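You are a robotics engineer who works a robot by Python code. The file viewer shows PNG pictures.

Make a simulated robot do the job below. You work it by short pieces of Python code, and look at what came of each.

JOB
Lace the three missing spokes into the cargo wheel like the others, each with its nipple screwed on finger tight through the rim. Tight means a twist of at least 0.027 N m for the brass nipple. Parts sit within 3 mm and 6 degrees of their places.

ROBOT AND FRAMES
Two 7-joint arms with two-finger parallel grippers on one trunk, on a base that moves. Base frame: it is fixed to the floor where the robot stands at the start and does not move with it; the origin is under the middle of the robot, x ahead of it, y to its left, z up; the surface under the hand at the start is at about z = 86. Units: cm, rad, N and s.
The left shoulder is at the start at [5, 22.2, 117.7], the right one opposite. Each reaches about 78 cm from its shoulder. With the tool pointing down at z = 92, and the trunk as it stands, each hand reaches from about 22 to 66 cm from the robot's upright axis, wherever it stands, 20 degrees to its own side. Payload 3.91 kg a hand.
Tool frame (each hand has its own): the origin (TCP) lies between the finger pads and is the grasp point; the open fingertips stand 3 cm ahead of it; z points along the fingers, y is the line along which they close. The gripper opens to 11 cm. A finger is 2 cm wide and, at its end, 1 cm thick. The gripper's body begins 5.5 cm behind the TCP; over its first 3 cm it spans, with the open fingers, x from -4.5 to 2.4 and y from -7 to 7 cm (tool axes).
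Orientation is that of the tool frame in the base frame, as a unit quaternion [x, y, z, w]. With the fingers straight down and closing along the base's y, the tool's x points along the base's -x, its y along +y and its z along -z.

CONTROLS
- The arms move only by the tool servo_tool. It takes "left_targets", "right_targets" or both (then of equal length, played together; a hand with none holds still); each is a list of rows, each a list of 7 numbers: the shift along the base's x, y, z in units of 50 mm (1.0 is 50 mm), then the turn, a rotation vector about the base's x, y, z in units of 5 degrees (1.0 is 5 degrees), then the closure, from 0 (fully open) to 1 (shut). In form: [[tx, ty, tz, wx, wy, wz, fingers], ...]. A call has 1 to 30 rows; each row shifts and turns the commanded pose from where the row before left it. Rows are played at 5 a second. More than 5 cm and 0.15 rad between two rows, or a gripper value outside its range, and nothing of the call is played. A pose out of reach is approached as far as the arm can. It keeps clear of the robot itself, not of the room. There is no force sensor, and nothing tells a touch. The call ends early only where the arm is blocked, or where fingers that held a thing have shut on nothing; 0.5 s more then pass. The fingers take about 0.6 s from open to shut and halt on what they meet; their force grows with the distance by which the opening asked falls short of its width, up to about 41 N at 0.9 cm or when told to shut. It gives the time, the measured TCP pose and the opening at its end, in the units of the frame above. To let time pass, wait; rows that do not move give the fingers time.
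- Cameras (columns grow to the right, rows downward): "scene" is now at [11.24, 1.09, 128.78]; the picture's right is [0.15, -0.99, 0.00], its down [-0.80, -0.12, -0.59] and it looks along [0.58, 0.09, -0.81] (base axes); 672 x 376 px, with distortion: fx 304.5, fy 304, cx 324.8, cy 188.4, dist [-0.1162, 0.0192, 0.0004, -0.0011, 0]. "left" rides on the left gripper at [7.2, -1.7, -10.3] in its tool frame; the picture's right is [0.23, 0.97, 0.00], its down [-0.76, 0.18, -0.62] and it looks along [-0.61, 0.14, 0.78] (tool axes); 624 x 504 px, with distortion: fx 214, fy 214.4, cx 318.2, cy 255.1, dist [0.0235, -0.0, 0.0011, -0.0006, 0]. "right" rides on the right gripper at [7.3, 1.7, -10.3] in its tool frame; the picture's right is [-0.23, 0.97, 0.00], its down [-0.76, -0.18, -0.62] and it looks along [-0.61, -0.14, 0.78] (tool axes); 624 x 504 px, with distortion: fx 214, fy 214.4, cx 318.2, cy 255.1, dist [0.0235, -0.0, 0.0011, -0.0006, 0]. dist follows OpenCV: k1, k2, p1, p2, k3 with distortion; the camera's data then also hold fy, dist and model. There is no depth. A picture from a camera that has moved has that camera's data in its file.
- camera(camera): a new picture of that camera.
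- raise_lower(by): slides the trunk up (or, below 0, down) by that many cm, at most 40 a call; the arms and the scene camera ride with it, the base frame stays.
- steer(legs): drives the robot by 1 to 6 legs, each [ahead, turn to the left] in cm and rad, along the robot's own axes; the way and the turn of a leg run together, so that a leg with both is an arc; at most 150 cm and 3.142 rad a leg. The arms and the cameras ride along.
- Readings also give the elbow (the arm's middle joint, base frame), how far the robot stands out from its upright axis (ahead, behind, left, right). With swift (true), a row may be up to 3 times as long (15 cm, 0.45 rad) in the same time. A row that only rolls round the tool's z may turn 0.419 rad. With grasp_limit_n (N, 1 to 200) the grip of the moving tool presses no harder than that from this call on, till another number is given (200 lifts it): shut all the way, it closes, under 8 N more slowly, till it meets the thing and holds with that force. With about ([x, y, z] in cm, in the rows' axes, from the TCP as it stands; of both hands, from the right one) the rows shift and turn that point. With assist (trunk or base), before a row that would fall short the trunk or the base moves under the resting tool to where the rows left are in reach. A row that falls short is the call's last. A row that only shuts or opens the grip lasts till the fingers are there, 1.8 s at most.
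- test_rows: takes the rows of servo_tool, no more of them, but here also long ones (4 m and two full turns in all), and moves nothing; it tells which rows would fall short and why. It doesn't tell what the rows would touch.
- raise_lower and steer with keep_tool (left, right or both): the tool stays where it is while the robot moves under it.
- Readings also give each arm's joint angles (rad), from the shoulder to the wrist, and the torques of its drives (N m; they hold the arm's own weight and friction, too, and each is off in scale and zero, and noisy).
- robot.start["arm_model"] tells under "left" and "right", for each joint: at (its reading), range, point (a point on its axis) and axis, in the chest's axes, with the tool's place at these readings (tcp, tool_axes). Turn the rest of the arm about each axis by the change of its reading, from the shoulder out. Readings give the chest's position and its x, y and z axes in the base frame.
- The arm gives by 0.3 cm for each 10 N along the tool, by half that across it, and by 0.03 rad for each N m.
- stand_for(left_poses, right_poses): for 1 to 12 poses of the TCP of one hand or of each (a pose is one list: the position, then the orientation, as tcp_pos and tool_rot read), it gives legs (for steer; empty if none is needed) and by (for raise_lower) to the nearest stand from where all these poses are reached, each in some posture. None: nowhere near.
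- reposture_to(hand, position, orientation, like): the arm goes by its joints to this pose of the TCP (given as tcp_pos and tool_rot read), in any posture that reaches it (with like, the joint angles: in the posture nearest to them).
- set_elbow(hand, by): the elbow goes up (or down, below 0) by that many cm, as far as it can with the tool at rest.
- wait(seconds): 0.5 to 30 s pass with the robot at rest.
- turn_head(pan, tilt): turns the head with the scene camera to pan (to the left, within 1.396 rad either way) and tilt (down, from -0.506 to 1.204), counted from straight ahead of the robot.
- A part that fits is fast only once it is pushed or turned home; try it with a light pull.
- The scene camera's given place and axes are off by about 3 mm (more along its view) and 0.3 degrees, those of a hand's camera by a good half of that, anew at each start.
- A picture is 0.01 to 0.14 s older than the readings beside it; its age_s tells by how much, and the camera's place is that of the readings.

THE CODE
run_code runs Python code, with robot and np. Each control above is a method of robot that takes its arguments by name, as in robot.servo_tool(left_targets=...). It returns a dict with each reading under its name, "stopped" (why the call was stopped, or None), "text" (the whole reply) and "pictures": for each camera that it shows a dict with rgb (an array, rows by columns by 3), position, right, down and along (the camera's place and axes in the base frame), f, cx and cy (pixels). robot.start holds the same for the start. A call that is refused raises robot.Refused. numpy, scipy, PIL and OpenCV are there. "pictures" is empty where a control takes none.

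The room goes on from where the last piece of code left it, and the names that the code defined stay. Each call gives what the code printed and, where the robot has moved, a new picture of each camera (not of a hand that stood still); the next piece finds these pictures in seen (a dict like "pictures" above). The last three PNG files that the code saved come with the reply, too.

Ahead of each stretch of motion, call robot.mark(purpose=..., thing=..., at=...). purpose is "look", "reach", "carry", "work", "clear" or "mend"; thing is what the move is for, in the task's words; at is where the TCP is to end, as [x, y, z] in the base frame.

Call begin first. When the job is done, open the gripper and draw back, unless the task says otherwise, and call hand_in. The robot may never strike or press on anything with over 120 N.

Request:
begin()

```text
The code runs in /workdir/runs/start0.
clock: 0.0
left_tcp_pos: [43.59, 27.82, 117.08]
left_tool_rot: [0.0, 1.0, 0.0, 0.0]
left_grip_width: 10.97
left_joint angles: [-0.548, 2.395, 0.714, 1.63, 2.244, -1.518, 0.548]
left_joint torques: [9.62, 5.07, 5.08, -3.86, -0.04, -0.05, 0.04]
left_elbow: [18.29, 41.41, 136.44]
right_tcp_pos: [38.98, -10.82, 118.14]
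right_tool_rot: [0.001, 1.0, 0.0, 0.0]
right_grip_width: 10.99
right_joint angles: [2.246, 0.553, -1.773, 1.744, -0.983, 1.641, -1.986]
right_joint torques: [10.77, -0.22, 5.76, -2.98, 0.02, -0.09, 0.05]
right_elbow: [25.93, -36.25, 133.73]
trunk travel left (down, up): [-41.9, 6.3]
robot x, y, heading: [-0.43, 0.24, -0.002]
stands out: [48.3, 29.3, 49.0, 42.6]
chest position: [0.04, 0.01, 117.63]
chest axes: [[1.0, 0.0, 0.0], [0.0, 1.0, 0.0], [0.0, 0.0, 1.0]]
head pan, tilt: [0.15, 0.941]
at 0 s; pictures: scene, right, left
```

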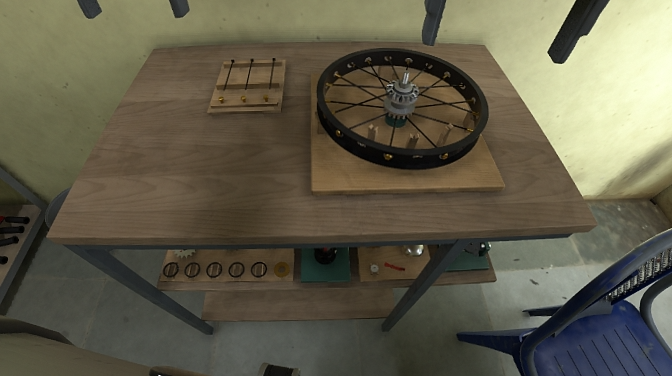

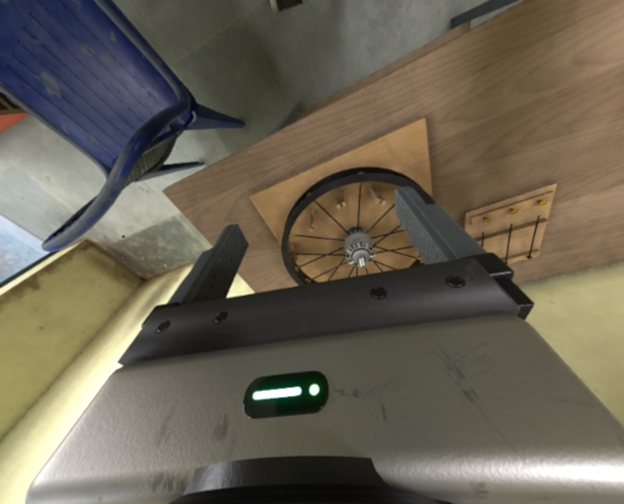

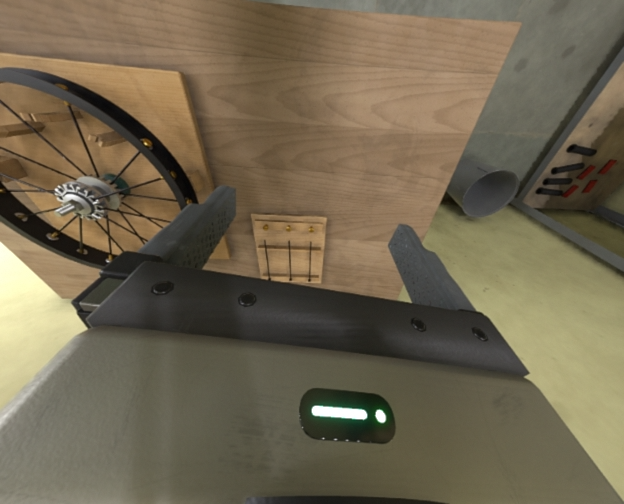

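```python
import cv2, json
from PIL import Image
st=robot.start
print(st.keys())
for k,v in st['pictures'].items():
    print(k,{a:(b if a!='rgb' else b.shape) for a,b in v.items()})
print(json.dumps(st['arm_model'],default=lambda x:np.array(x).tolist()))
def crop(p,box,s,name):
    im=Image.fromarray(p['rgb'] if isinstance(p,dict) else p).crop(box)
    im=im.resize((int(im.width*s),int(im.height*s)),Image.BICUBIC); im.save(name)
P=st['pictures']
crop(P['scene'],(300,35,510,200),6,'a.png')
crop(P['right'],(270,140,440,300),7,'b.png')
crop(P['left'],(0,50,220,280),5,'c.png')
```

```text
dict_keys(['stopped', 'text', 'clock', 'left_tcp_pos', 'left_tool_rot', 'left_grip_width', 'left_joint angles', 'left_joint torques', 'left_elbow', 'right_tcp_pos', 'right_tool_rot', 'right_grip_width', 'right_joint angles', 'right_joint torques', 'right_elbow', 'trunk travel left (down, up)', 'robot x, y, heading', 'stands out', 'chest position', 'chest axes', 'head pan, tilt', 'pictures', 'arm_model'])
scene {'position': array([ 11.24,   1.09, 128.78]), 'right': array([ 0.1488, -0.9889,  0.    ]), 'down': array([-0.7988, -0.1202, -0.5894]), 'along': array([ 0.5829,  0.0877, -0.8078]), 'f': 304.5, 'cx': 324.8, 'cy': 188.4, 'fy': 304.0, 'dist': array([-0.1162,  0.0192,  0.0004, -0.0011,  0.    ]), 'model': 'radial', 'age_s': 0.019, 'rgb': (376, 672, 3)}
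right {'position': array([ 31.74,  -8.85, 128.31]), 'right': array([ 2.277e-01,  9.737e-01, -6.000e-04]), 'down': array([ 0.7611, -0.1776,  0.6239]), 'along': array([ 0.6073, -0.1425, -0.7816]), 'f': 214.0, 'cx': 318.2, 'cy': 255.1, 'fy': 214.4, 'dist': array([ 0.0235, -0.    ,  0.0011, -0.0006,  0.    ]), 'model': 'radial', 'age_s': 0.017, 'rgb': (504, 624, 3)}
left {'position': array([ 36.4 ,  26.08, 127.43]), 'right': array([-2.277e-01,  9.738e-01,  1.000e-04]), 'down': array([0.7618, 0.178 , 0.6229]), 'along': array([ 0.6066,  0.1419, -0.7823]), 'f': 214.0, 'cx': 318.2, 'cy': 255.1, 'fy': 214.4, 'dist': array([ 0.0235, -0.    ,  0.0011, -0.0006,  0.    ]), 'model': 'radial', 'age_s': 0.038, 'rgb': (504, 624, 3)}
{"left": {"at": [-0.54856, 2.39424, 0.71367, 1.62979, 2.24484, -1.51913, 0.54734], "range": [[-1.15192, 2.96706], [-0.40143, 2.56563], [-2.56563, 2.56563], [0.03491, 2.51327], [-2.86234, 2.86234], [-2.00713, 2.00713], [-3.00197, 3.00197]], "point": [[5.0, 15.78, 0.0], [5.0, 22.22, 0.0], [8.41, 28.29, 5.59], [18.14, 41.49, 18.6], [26.87, 38.01, 19.37], [43.57, 27.84, 18.36], [43.57, 27.84, 12.86]], "axis": [[0.0, -1.0, 0.0], [0.8533, 0.0, -0.5215], [-0.3825, -0.6797, -0.6258], [0.2906, 0.5545, -0.7798], [-0.853, 0.5193, 0.0514], [-0.52, -0.8542, -0.0007], [-0.0005, -0.0005, 1.0]], "slides": [false, false, false, false, false, false, false], "tcp": [43.58, 27.85, -0.64], "tool_axes": [[-1.0, -0.0004, -0.0005], [-0.0004, 1.0, 0.0005], [0.0005, 0.0005, -1.0]]}, "right": {"at": [2.24694, 0.55292, -1.77256, 1.74428, -0.98332, 1.64148, -1.98653], "range": [[-1.15192, 2.96706], [-0.40143, 2.56563], [-2.56563, 2.56563], [0.03491, 2.51327], [-2.86234, 2.86234], [-2.00713, 2.00713], [-3.00197, 3.00197]], "point": [[5.0, -15.78, 0.0], [5.0, -22.22, 0.0], [10.93, -26.91,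 4.75], [25.81, -36.18, 16.18], [31.02, -28.53, 17.94], [38.94, -10.67, 19.34], [38.94, -10.67, 13.84]], "axis": [[0.0, -1.0, 0.0], [0.6258, 0.0, -0.78], [0.6638, -0.5251, 0.5326], [-0.531, 0.1706, 0.83], [0.4042, 0.9119, 0.0712], [-0.9142, 0.4053, -0.0004], [0.0006, 0.0004, -1.0]], "slides": [false, false, false, false, false, false, false], "tcp": [38.95, -10.66, 0.34], "tool_axes": [[-1.0, 0.0016, -0.0006], [0.0016, 1.0, 0.0004], [0.0006, 0.0004, -1.0]]}}
at 0 s; pictures: a.png, b.png, c.png
```

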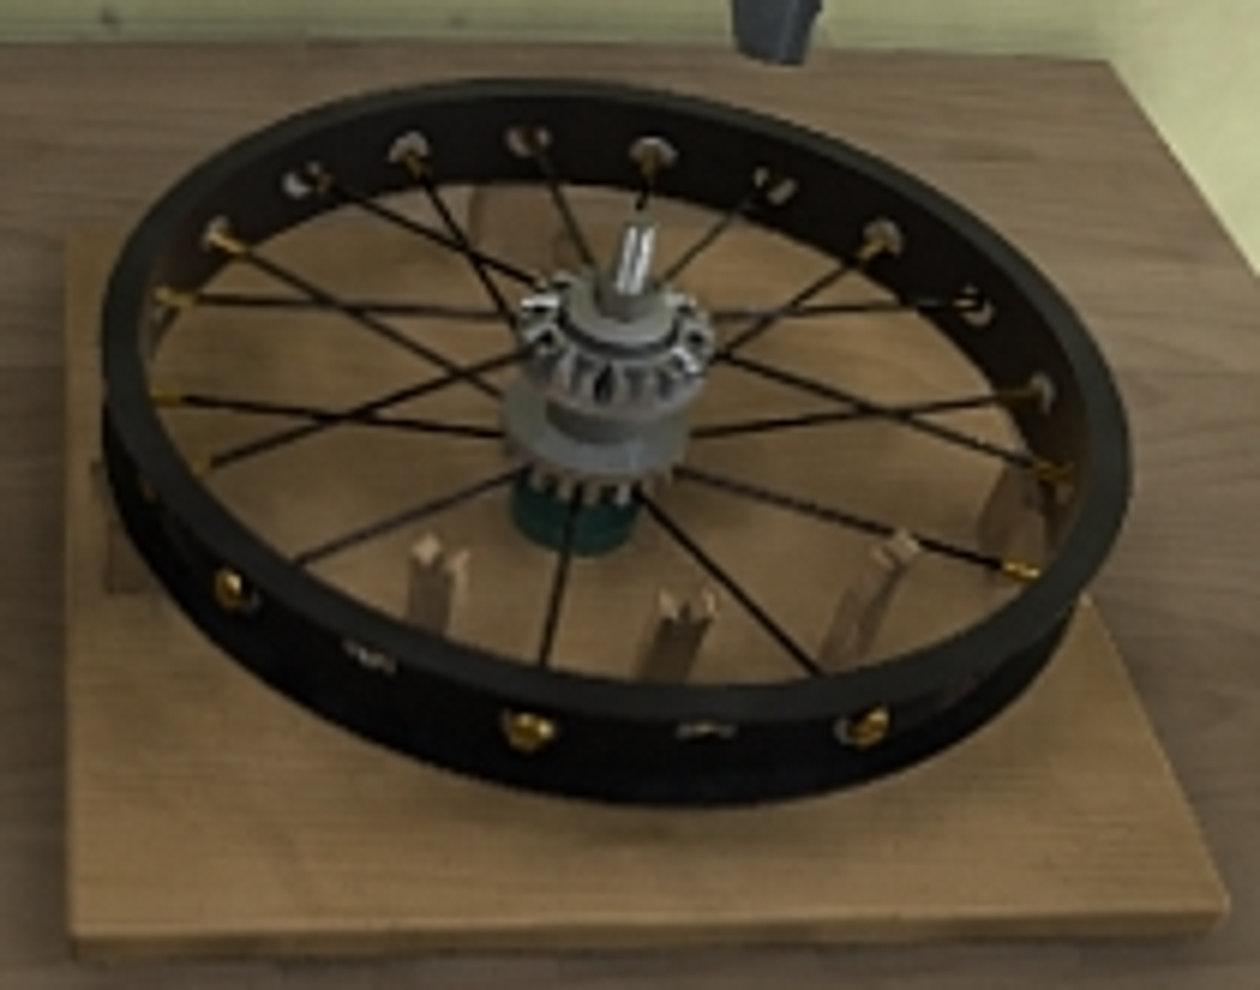

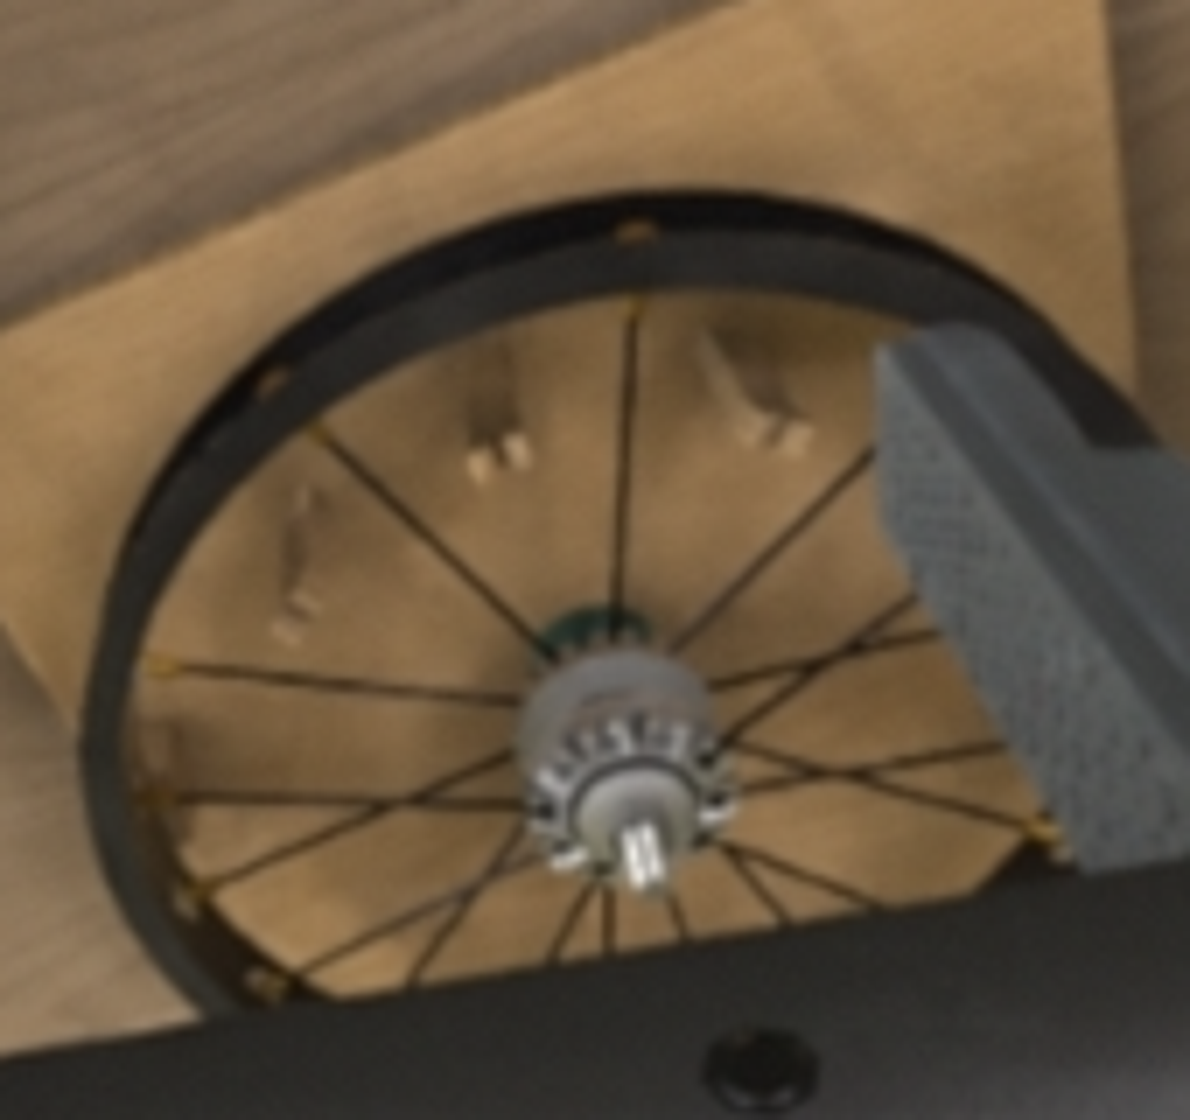

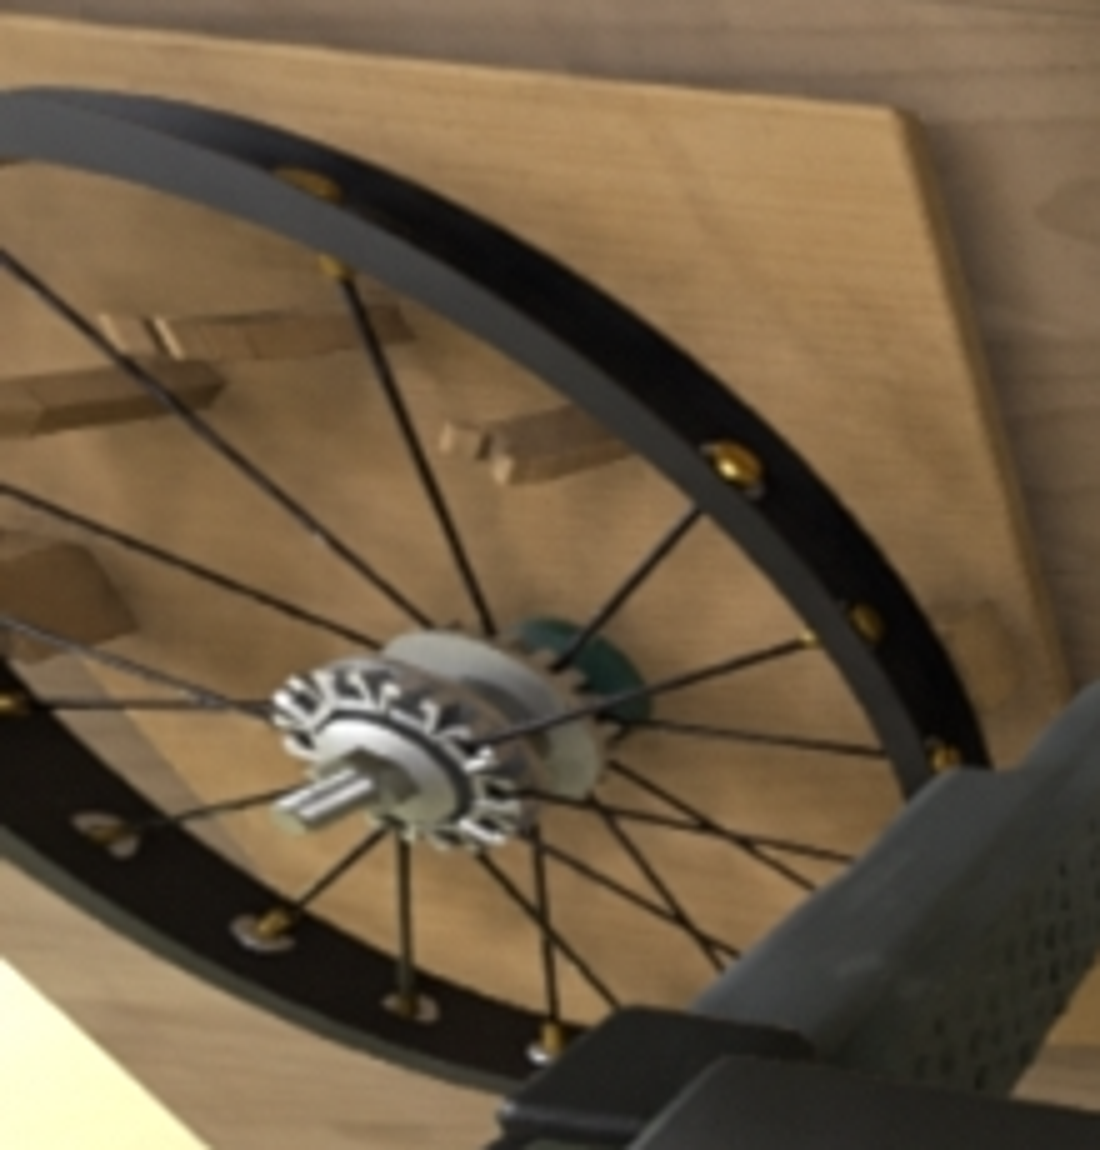

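```python
crop(P['scene'],(200,50,295,120),12,'a.png')
crop(P['left'],(240,205,335,290),12,'b.png')
crop(P['scene'],(375,65,430,135),16,'c.png')
```

```text
at 0 s; pictures: a.png, b.png, c.png
```

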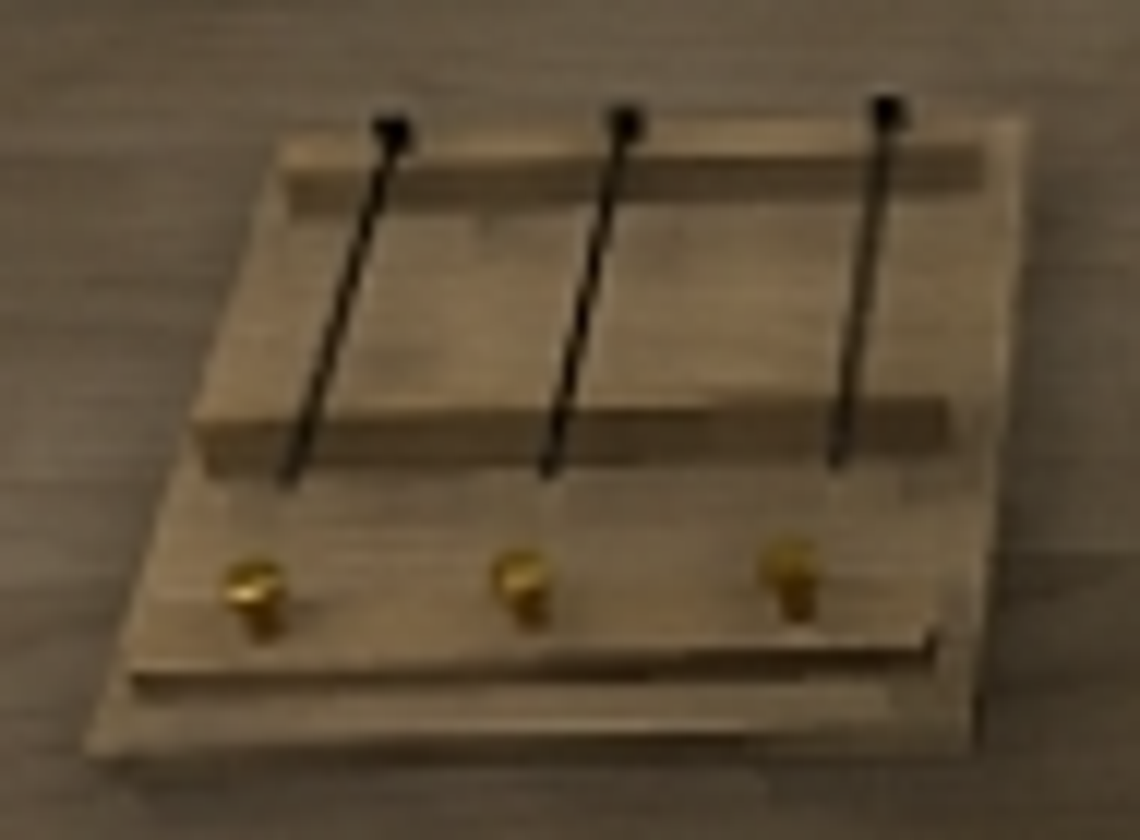

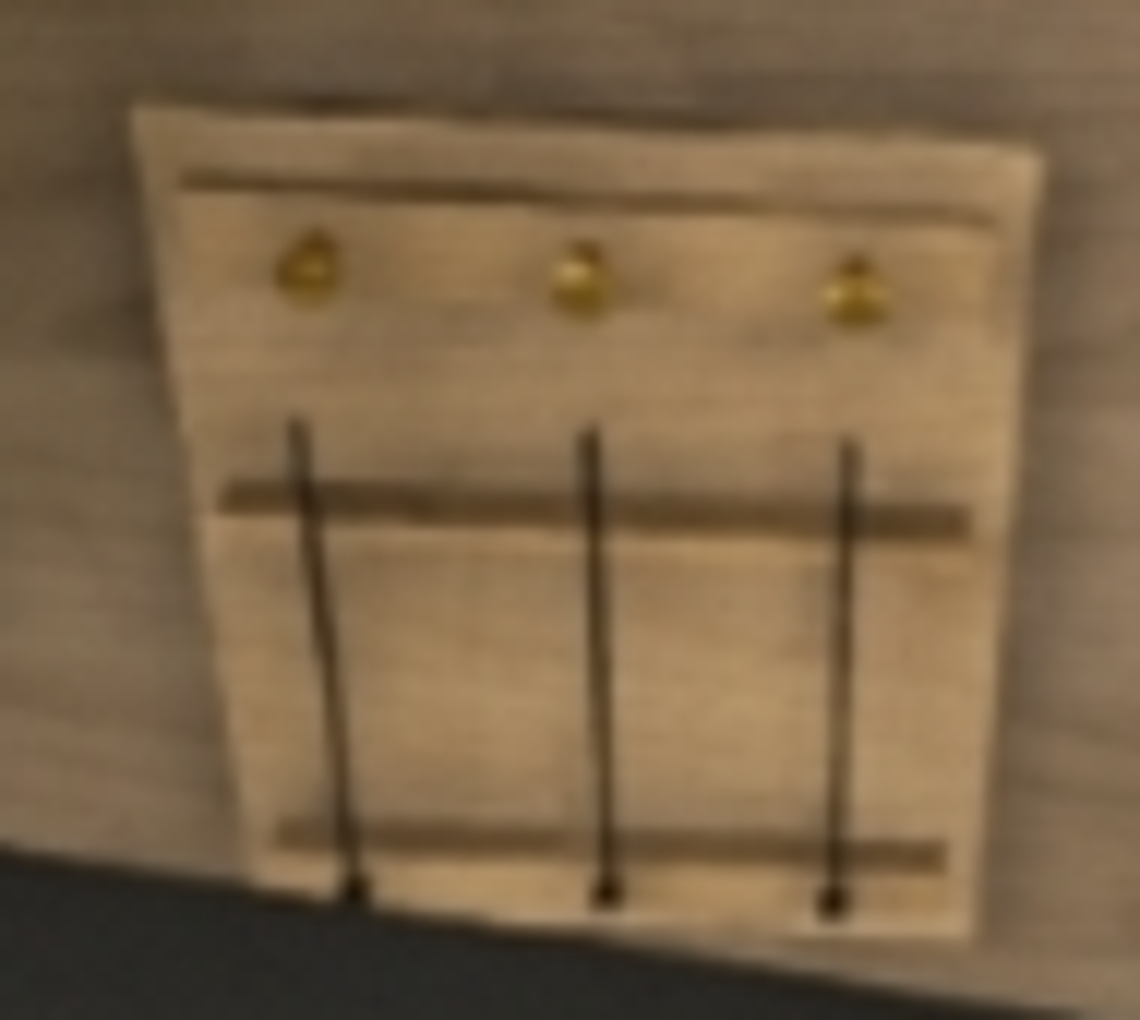

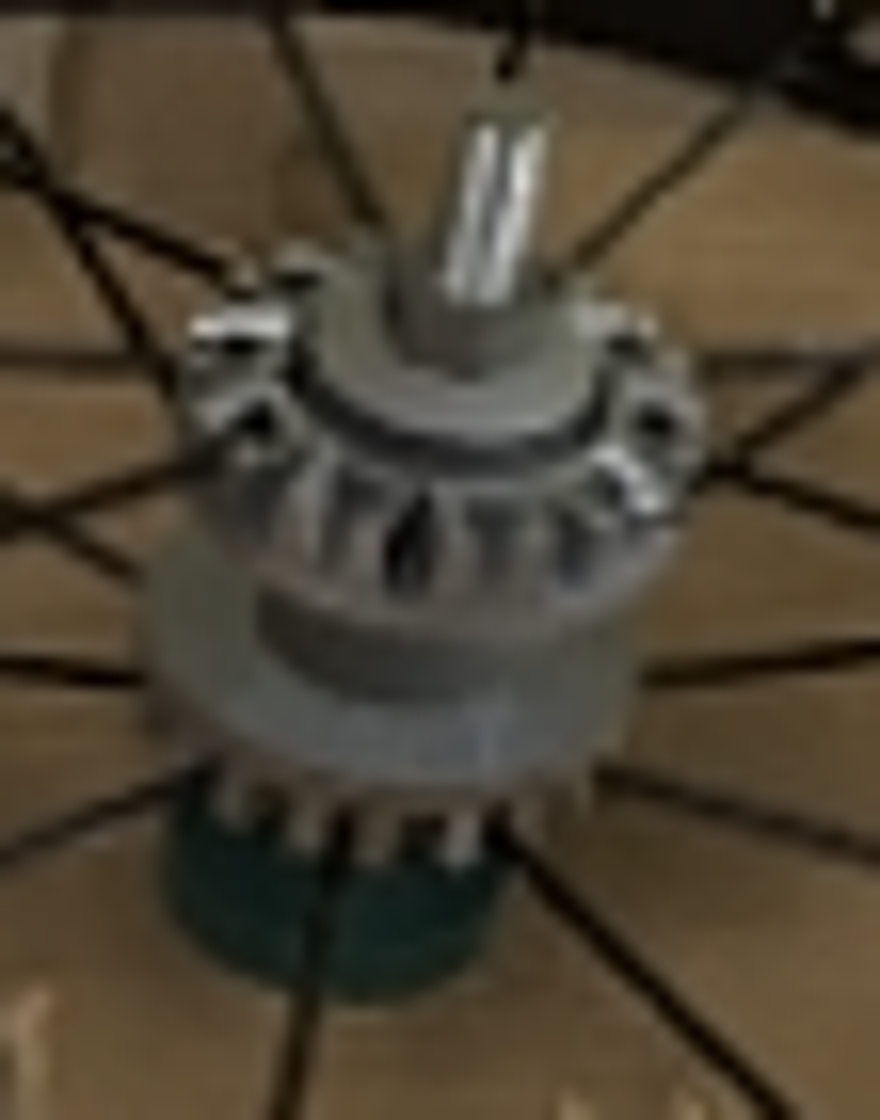

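```python
from scipy.spatial.transform import Rotation as Rot
from scipy.optimize import least_squares
np.set_printoptions(precision=3,suppress=True,linewidth=160)
def Kof(p): return np.array([[p['f'],0,p['cx']],[0,p.get('fy',p['f']),p['cy']],[0,0,1.]])
def Rof(p):
    M=np.array([p['right'],p['down'],p['along']],float)
    U,S,Vt=np.linalg.svd(M); return U@Vt
def ray(p,uv):
    x=cv2.undistortPointsIter(np.array([[uv]],float),Kof(p),np.array(p['dist'],float),None,None,(3,100,1e-9))[0,0]
    d=Rof(p).T@np.array([x[0],x[1],1.]); return np.array(p['position'],float),d/np.linalg.norm(d)
def proj(p,X):
    X=np.atleast_2d(np.array(X,float)); c=(X-np.array(p['position']))@Rof(p).T
    x=c[:,0]/c[:,2]; y=c[:,1]/c[:,2]; k1,k2,p1,p2,k3=p['dist']; r=x*x+y*y
    f=1+k1*r+k2*r*r+k3*r**3
    xd=x*f+2*p1*x*y+p2*(r+2*x*x); yd=y*f+p1*(r+2*y*y)+2*p2*x*y
    return np.stack([p['f']*xd+p['cx'],p.get('fy',p['f'])*yd+p['cy']],1)
def onz(p,uv,z):
    o,d=ray(p,uv); return o+d*(z-o[2])/d[2]
def tri(*obs):
    A=np.zeros((3,3));b=np.zeros(3)
    for p,uv in obs:
        o,d=ray(p,uv); M=np.eye(3)-np.outer(d,d); A+=M;b+=M@o
    X=np.linalg.solve(A,b)
    return X,[np.round(proj(p,X)[0]-uv,1).tolist() for p,uv in obs]
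def uc(x0,y0,s): return lambda X,Y:(x0+X/s-.5,y0+Y/s-.5)
S0,R0,L0=P['scene'],P['right'],P['left']
sa=uc(300,35,6); rb=uc(270,140,7); lc=uc(0,50,5); sa2=uc(200,50,12); lb2=uc(240,205,12)
print('axle top',tri((S0,sa(641,218)),(R0,rb(648,884)),(L0,lc(286,820))))
print('board corner',tri((S0,sa(72,935)),(L0,lc(893,108))))
print('nip A',tri((S0,sa(230,590)),(L0,lc(737,464))))
print('nip B',tri((S0,sa(530,732)),(R0,rb(634,232)),(L0,lc(308,186))))
print('nip C',tri((S0,sa(868,724)),(R0,rb(271,381))))
print('post1',tri((S0,sa(441,555)),(R0,rb(775,435)),(L0,lc(478,452))))
print('post2',tri((S0,sa(688,603)),(R0,rb(498,458)),(L0,lc(140,335))))
print('post3',tri((S0,sa(895,548)),(R0,rb(296,618))))
for a,b in [((254,588),(856,298)),((520,575),(581,283)),((788,563),(306,272)),((392,132),(833,902)),((625,122),(605,892)),((886,112),(354,888)),((288,486),(850,440)),((547,476),(590,428)),((837,466),(298,420))]:
    print(tri((S0,sa2(*a)),(L0,lb2(*b))))
for a,b in [((88,745),(1043,155)),((975,722),(133,105)),((1028,118),(250,890)),((130,672),(1000,225)),((928,645),(178,190))]:
    print('tray',tri((S0,sa2(*a)),(L0,lb2(*b))))
```

```text
axle top (array([59.16 , -6.442, 99.218]), [[2.8, 2.2], [3.3, 1.9], [0.3, -0.8]])
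board corner (array([39.675,  7.461, 88.562]), [[0.6, -0.6], [0.8, -0.6]])
nip A (array([48.266,  4.402, 93.712]), [[0.4, -0.5], [0.7, -0.5]])
nip B (array([44.425, -4.409, 93.054]), [[2.7, 1.6], [3.0, 0.9], [0.1, -0.3]])
nip C (array([ 45.675, -13.339,  93.64 ]), [[3.0, 1.4], [3.0, 0.6]])
post1 (array([49.458, -1.717, 94.391]), [[3.1, 1.4], [3.1, 0.5], [0.8, 0.1]])
post2 (array([48.438, -8.376, 94.615]), [[2.8, 1.3], [2.8, 0.7], [0.5, -0.2]])
post3 (array([ 51.582, -14.258,  94.725]), [[2.5, 1.2], [2.4, 0.5]])
(array([59.064, 29.992, 90.004]), [[0.7, -0.6], [0.7, -0.6]])
(array([59.795, 25.384, 90.113]), [[0.5, -0.5], [0.6, -0.5]])
(array([60.649, 20.852, 90.13 ]), [[0.4, -0.4], [0.4, -0.4]])
(array([72.917, 32.405, 90.378]), [[0.4, -0.4], [0.4, -0.4]])
(array([73.699, 27.852, 90.388]), [[0.3, -0.4], [0.3, -0.3]])
(array([74.916, 22.9  , 90.216]), [[0.2, -0.3], [0.3, -0.3]])
(array([61.972, 30.482, 89.988]), [[0.6, -0.5], [0.6, -0.5]])
(array([62.836, 25.944, 89.929]), [[0.4, -0.4], [0.5, -0.4]])
(array([63.914, 20.908, 89.821]), [[0.4, -0.5], [0.5, -0.4]])
tray (array([56.682, 32.695, 88.189]), [[0.6, -0.5], [0.6, -0.5]])
tray (array([59.388, 17.472, 88.044]), [[0.4, -0.4], [0.4, -0.4]])
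tray (array([76.775, 20.64 , 89.069]), [[-0.0, 0.0], [-0.0, 0.0]])
tray (array([57.795, 32.167, 88.924]), [[0.5, -0.4], [0.5, -0.4]])
tray (array([60.349, 18.449, 88.858]), [[0.4, -0.4], [0.5, -0.4]])
at 0 s; pictures: none, as the robot has not moved
```

```python
import time
t=time.time()
r=robot.camera(camera='scene'); print(r['text']); print(r.keys())
def snap(cam,n=8):
    ims=[];
    for i in range(n):
        r=robot.camera(camera=cam); p=r['pictures'][cam]; ims.append(p['rgb'].astype(np.float32))
    p=dict(p); p['f32']=np.mean(ims,0); p['rgb']=np.clip(p['f32']+.5,0,255).astype(np.uint8); p['sd']=float(np.std(ims,0).mean())
    return p
S0=snap('scene');R0=snap('right');L0=snap('left')
print(S0['sd'],R0['sd'],L0['sd'],time.time()-t, S0['position'],R0['position'],L0['position'])
def crop(p,box,s,name,g=1.0,pts=None,lines=None):
    a=p.get('f32',p['rgb']).astype(np.float32)[box[1]:box[3],box[0]:box[2]]
    a=cv2.resize(a,None,fx=s,fy=s,interpolation=cv2.INTER_CUBIC)
    a=(255*np.clip(a/255,0,1)**g).astype(np.uint8).copy()
    tf=lambda uv:(np.asarray(uv)-np.array(box[:2])+.5)*s
    if lines is not None:
        for l in lines:
            q=tf(proj(p,l)); cv2.polylines(a,[np.clip(q*16,-1e6,1e6).astype(np.int32)],False,(0,255,255),1,cv2.LINE_AA,4)
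    if pts is not None:
        for q in tf(proj(p,pts)):
            if np.abs(q).max()<1e4: cv2.drawMarker(a,(int(q[0]),int(q[1])),(255,0,0),cv2.MARKER_CROSS,12,1)
    if name: Image.fromarray(a).save(name)
    return a
crop(S0,(0,0,672,376),2,'a.png',.7);crop(R0,(0,0,624,504),2,'b.png',.7);crop(L0,(0,0,624,504),2,'c.png',.7)
```

```text
taken
dict_keys(['stopped', 'text', 'taken', 'pictures'])
0.6984074115753174 3.343898057937622 3.715298891067505 14.953157186508179 [ 11.24   1.09 128.78] [ 31.74  -8.85 128.31] [ 36.4   26.08 127.43]
at 0 s; pictures: a.png, b.png, c.png
```

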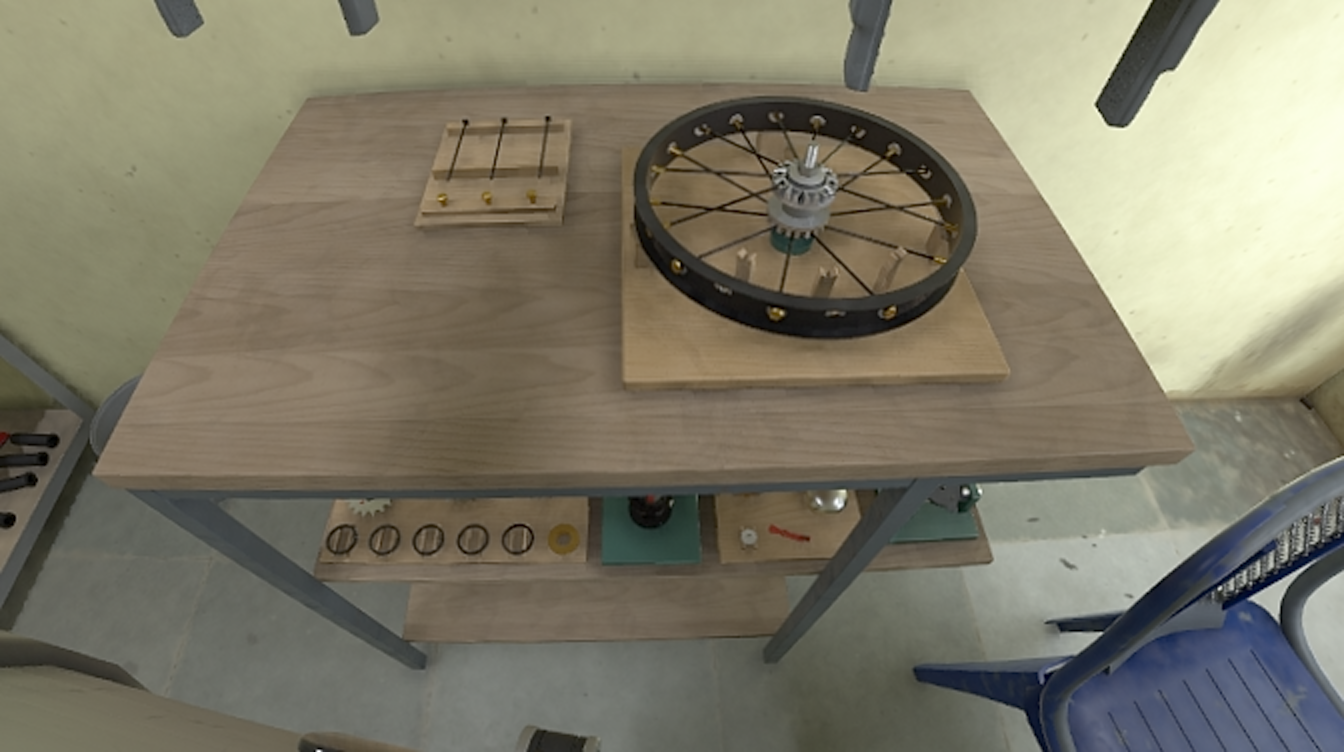

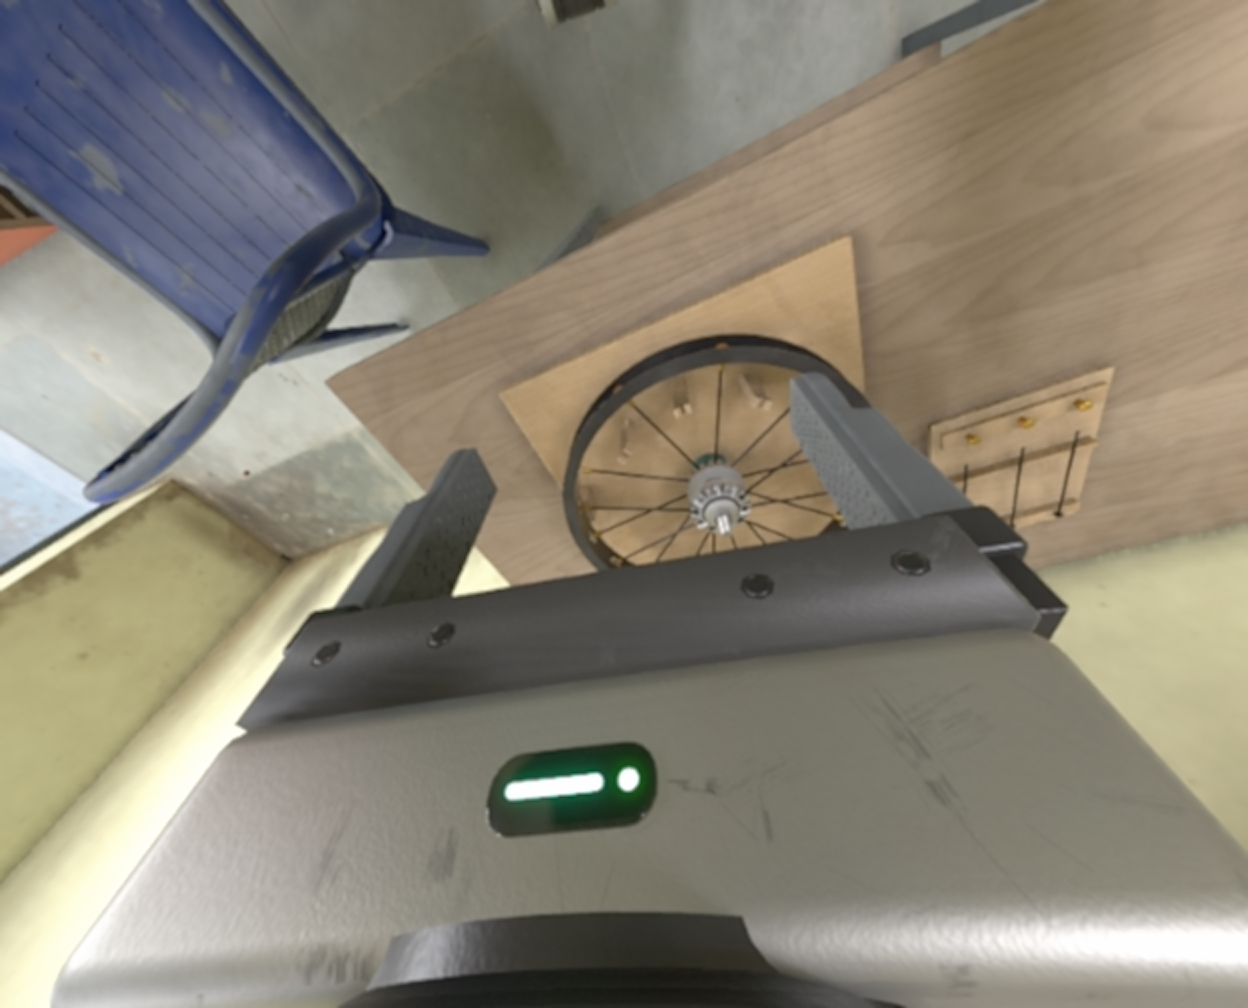

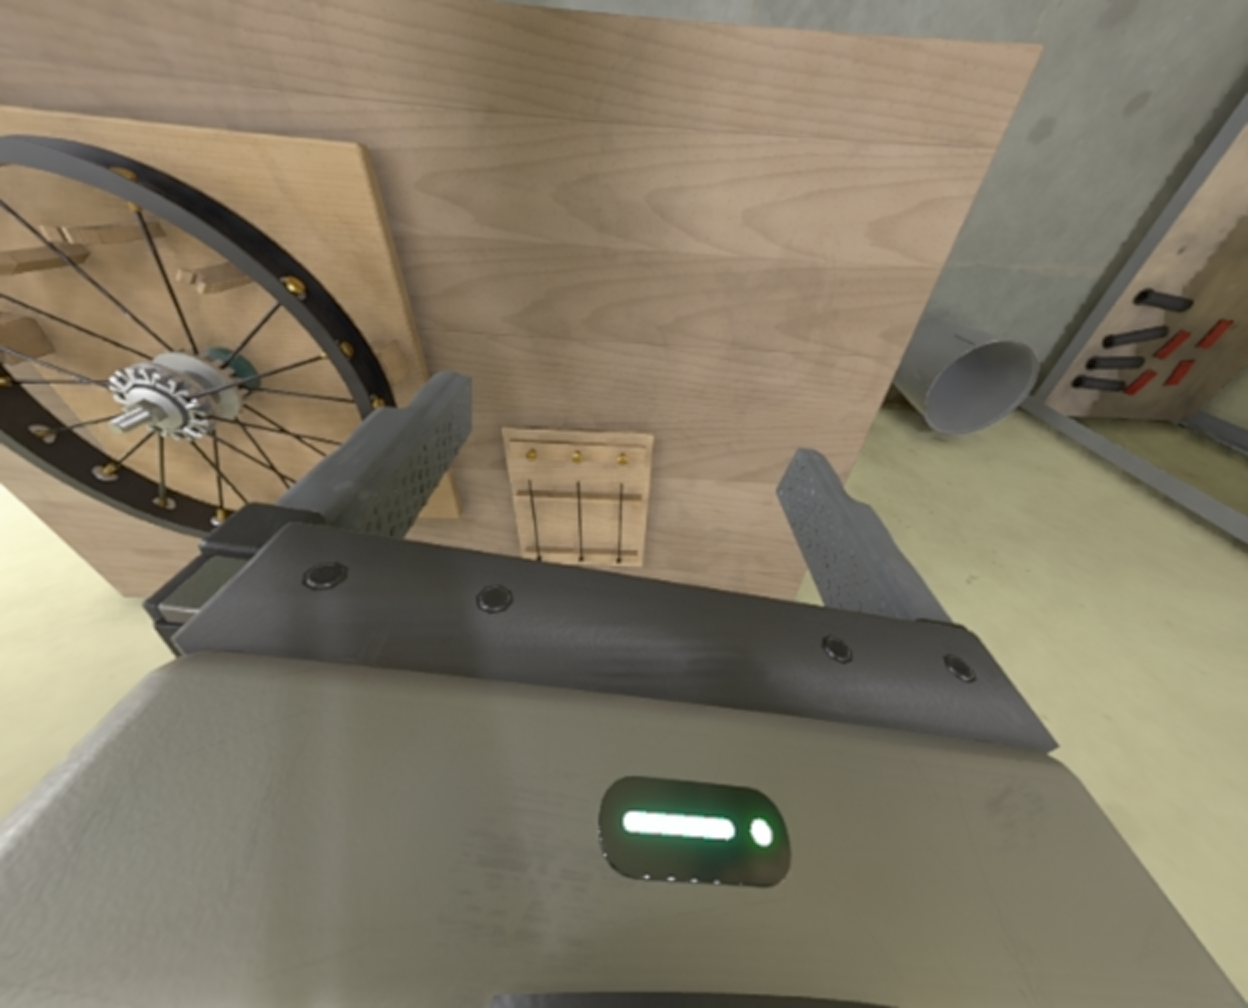

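```python
f2=uc(0,0,2)
feat={
'axle':[('S',sa(641,218)),('R',rb(648,884)),('L',lc(286,820))],
'bc1':[('S',sa(72,935)),('L',lc(893,108)),('R',f2(851,236))],
'bc2':[('S',sa(1228,903)),('R',f2(499,393))],
'tc1':[('S',f2(93,477)),('L',f2(1041,45))],
'tc2':[('S',f2(1194,449)),('R',f2(326,381))],
'tc3':[('S',f2(969,90)),('L',f2(123,596))],
'nA':[('S',sa(230,590)),('L',lc(737,464))],
'nB':[('S',sa(530,732)),('R',rb(634,232)),('L',lc(308,186))],
'nC':[('S',sa(868,724)),('R',rb(271,381))],
'p1':[('S',sa(441,555)),('R',rb(775,435)),('L',lc(478,452))],
'p2':[('S',sa(688,603)),('R',rb(498,458)),('L',lc(140,335))],
'p3':[('S',sa(895,548)),('R',rb(296,618))],
'n1':[('S',sa2(254,588)),('L',lb2(856,298)),('R',f2(1084,405))],
'n2':[('S',sa2(520,575)),('L',lb2(581,283)),('R',f2(1027,423))],
'n3':[('S',sa2(788,563)),('L',lb2(306,272)),('R',f2(974,440))],
'h1':[('S',sa2(392,132)),('L',lb2(833,902)),('R',f2(1059,514))],
'h2':[('S',sa2(625,122)),('L',lb2(605,892))],
'h3':[('S',sa2(886,112)),('L',lb2(354,888))],
't1':[('S',sa2(288,486)),('L',lb2(850,440)),('R',f2(1078,431))],
't2':[('S',sa2(547,476)),('L',lb2(590,428)),('R',f2(1023,447))],
't3':[('S',sa2(837,466)),('L',lb2(298,420)),('R',f2(967,465))],
'y1':[('S',sa2(88,745)),('L',lb2(1043,155)),('R',f2(1114,367))],
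'y2':[('S',sa2(975,722)),('L',lb2(133,105)),('R',f2(931,425))],
}
def adj(p,x):
    q=dict(p); M=Rof(p)@Rot.from_rotvec(x[3:6]).as_matrix().T
    q['position']=np.array(p['position'])+x[:3]; q['right'],q['down'],q['along']=M; return q
C0={'S':S0,'R':R0,'L':L0}; names=list(feat)
X0=np.array([tri(*[(C0[c],uv) for c,uv in feat[n]])[0] for n in names])
def res(x):
    C={c:adj(C0[c],x[6*i:6*i+6]) for i,c in enumerate('SRL')}; X=x[18:].reshape(-1,3); r=[]
    for n,Xi in zip(names,X):
        for c,uv in feat[n]: r+=list((proj(C[c],Xi)[0]-uv)/.4)
    sg=np.array([.3]*3+[.005]*3+([.2]*3+[.004]*3)*2)
    return np.r_[r,x[:18]/sg]
s=least_squares(res,np.r_[np.zeros(18),X0.ravel()],loss='soft_l1')
print(s.x[:18].reshape(3,6)); print(np.sqrt(np.mean(s.fun[:-18]**2))*.4)
F=dict(zip(names,s.x[18:].reshape(-1,3)))
for n in F: print(n,F[n])
S0a,R0a,L0a=[adj(C0[c],s.x[6*i:6*i+6]) for i,c in enumerate('SRL')]
def pose(r,h): return np.array(r[h+'_tcp_pos'],float),Rot.from_quat(r[h+'_tool_rot'])
def fingerlines(p,R,w):
    L=[]
    for sgn in(1,-1):
        L.append(p+R.apply([[1,sgn*w/2,-3],[1,sgn*w/2,3],[-1,sgn*w/2,3],[-1,sgn*w/2,-3]]))
        L.append(p+R.apply([[1,sgn*w/2,3],[1,sgn*(w/2+1),3],[1,sgn*(w/2+1),0]]))
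    return L
crop(L0,(120,170,500,340),3.4,'a.png',.7,lines=fingerlines(*pose(st,'left'),11))
crop(R0,(140,165,520,335),3.4,'b.png',.7,lines=fingerlines(*pose(st,'right'),11))
crop(S0,(60,0,630,80),2.4,'c.png',.7,lines=fingerlines(*pose(st,'right'),11)+fingerlines(*pose(st,'left'),11))
```

```text
[[ 0.008 -0.443 -0.239 -0.003  0.004 -0.004]
 [-0.046  0.098  0.382  0.002 -0.002  0.001]
 [ 0.042  0.022 -0.107  0.002  0.001  0.001]]
0.1873084064321313
axle [59.528 -6.71  98.804]
bc1 [39.908  7.009 87.525]
bc2 [ 45.838 -26.16   87.62 ]
tc1 [24.78  50.765 85.349]
tc2 [ 41.481 -43.901  85.383]
tc3 [ 99.789 -33.325  85.776]
nA [48.704  3.82  92.649]
nB [44.572 -4.608 92.591]
nC [ 45.96  -13.718  92.99 ]
p1 [49.609 -1.898 94.008]
p2 [48.635 -8.65  94.144]
p3 [ 52.137 -14.735  93.911]
n1 [60.209 30.155 88.291]
n2 [60.976 25.372 88.403]
n3 [61.808 20.669 88.479]
h1 [74.978 32.788 88.351]
h2 [75.691 28.006 88.431]
h3 [76.842 22.829 88.336]
t1 [63.228 30.675 88.297]
t2 [64.072 25.959 88.269]
t3 [65.077 20.75  88.306]
y1 [57.639 32.921 86.564]
y2 [60.294 17.195 86.536]
at 0 s; pictures: a.png, b.png, c.png
```

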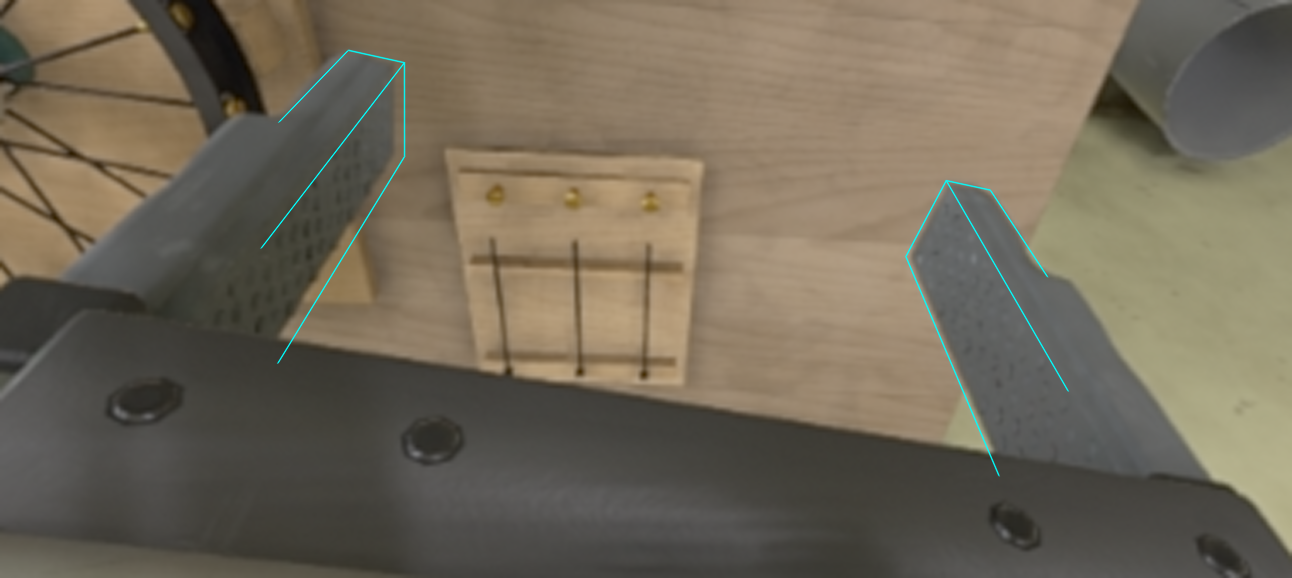

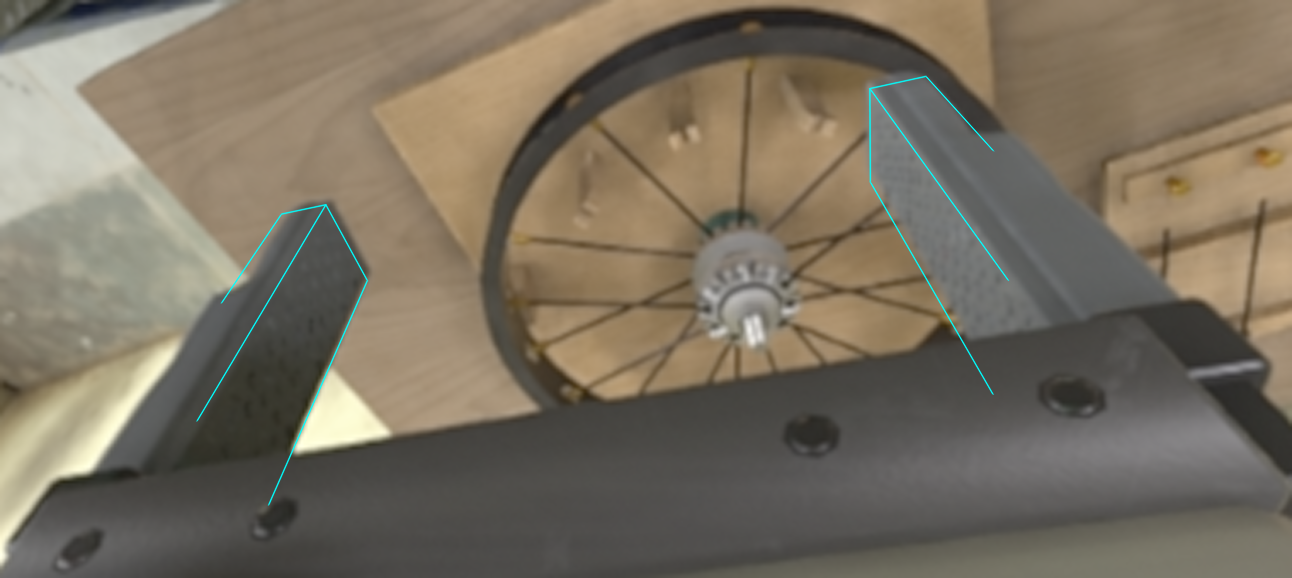

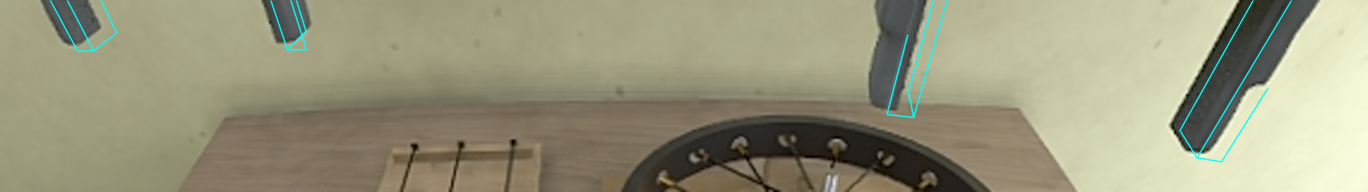

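```python
W=dict(cx=59.53,cy=-6.71,phi=np.radians(190),zu=95.9,su=0.2,zl=89.9,sl=-0.2,ri=13.5,ro=14.7,zt=94.5,zb=91.3)
def wp(W,r,a,z):
    r,a,z=np.broadcast_arrays(r,a,z)
    return np.stack([W['cx']+r*np.cos(a),W['cy']+r*np.sin(a),z],-1)
def spk(W,k,r):
    a=W['phi']+k*np.pi/10; r=np.asarray(r,float)
    return wp(W,r,a,W['zu']-W['su']*r if k%2==0 else W['zl']-W['sl']*r)
def wl(W):
    a=np.linspace(0,2*np.pi,200)
    L=[wp(W,W[r],a,W[z]) for r in('ri','ro') for z in('zt','zb')]
    return L+[spk(W,k,np.linspace(2.2,15.3,10)) for k in range(20)]
crop(S0a,(300,35,510,200),6,'a.png',.6,lines=wl(W))
crop(R0a,(270,140,440,300),7,'b.png',.6,lines=wl(W))
crop(L0a,(0,50,220,280),5,'c.png',.6,lines=wl(W))
```

```text
at 0 s; pictures: a.png, b.png, c.png
```

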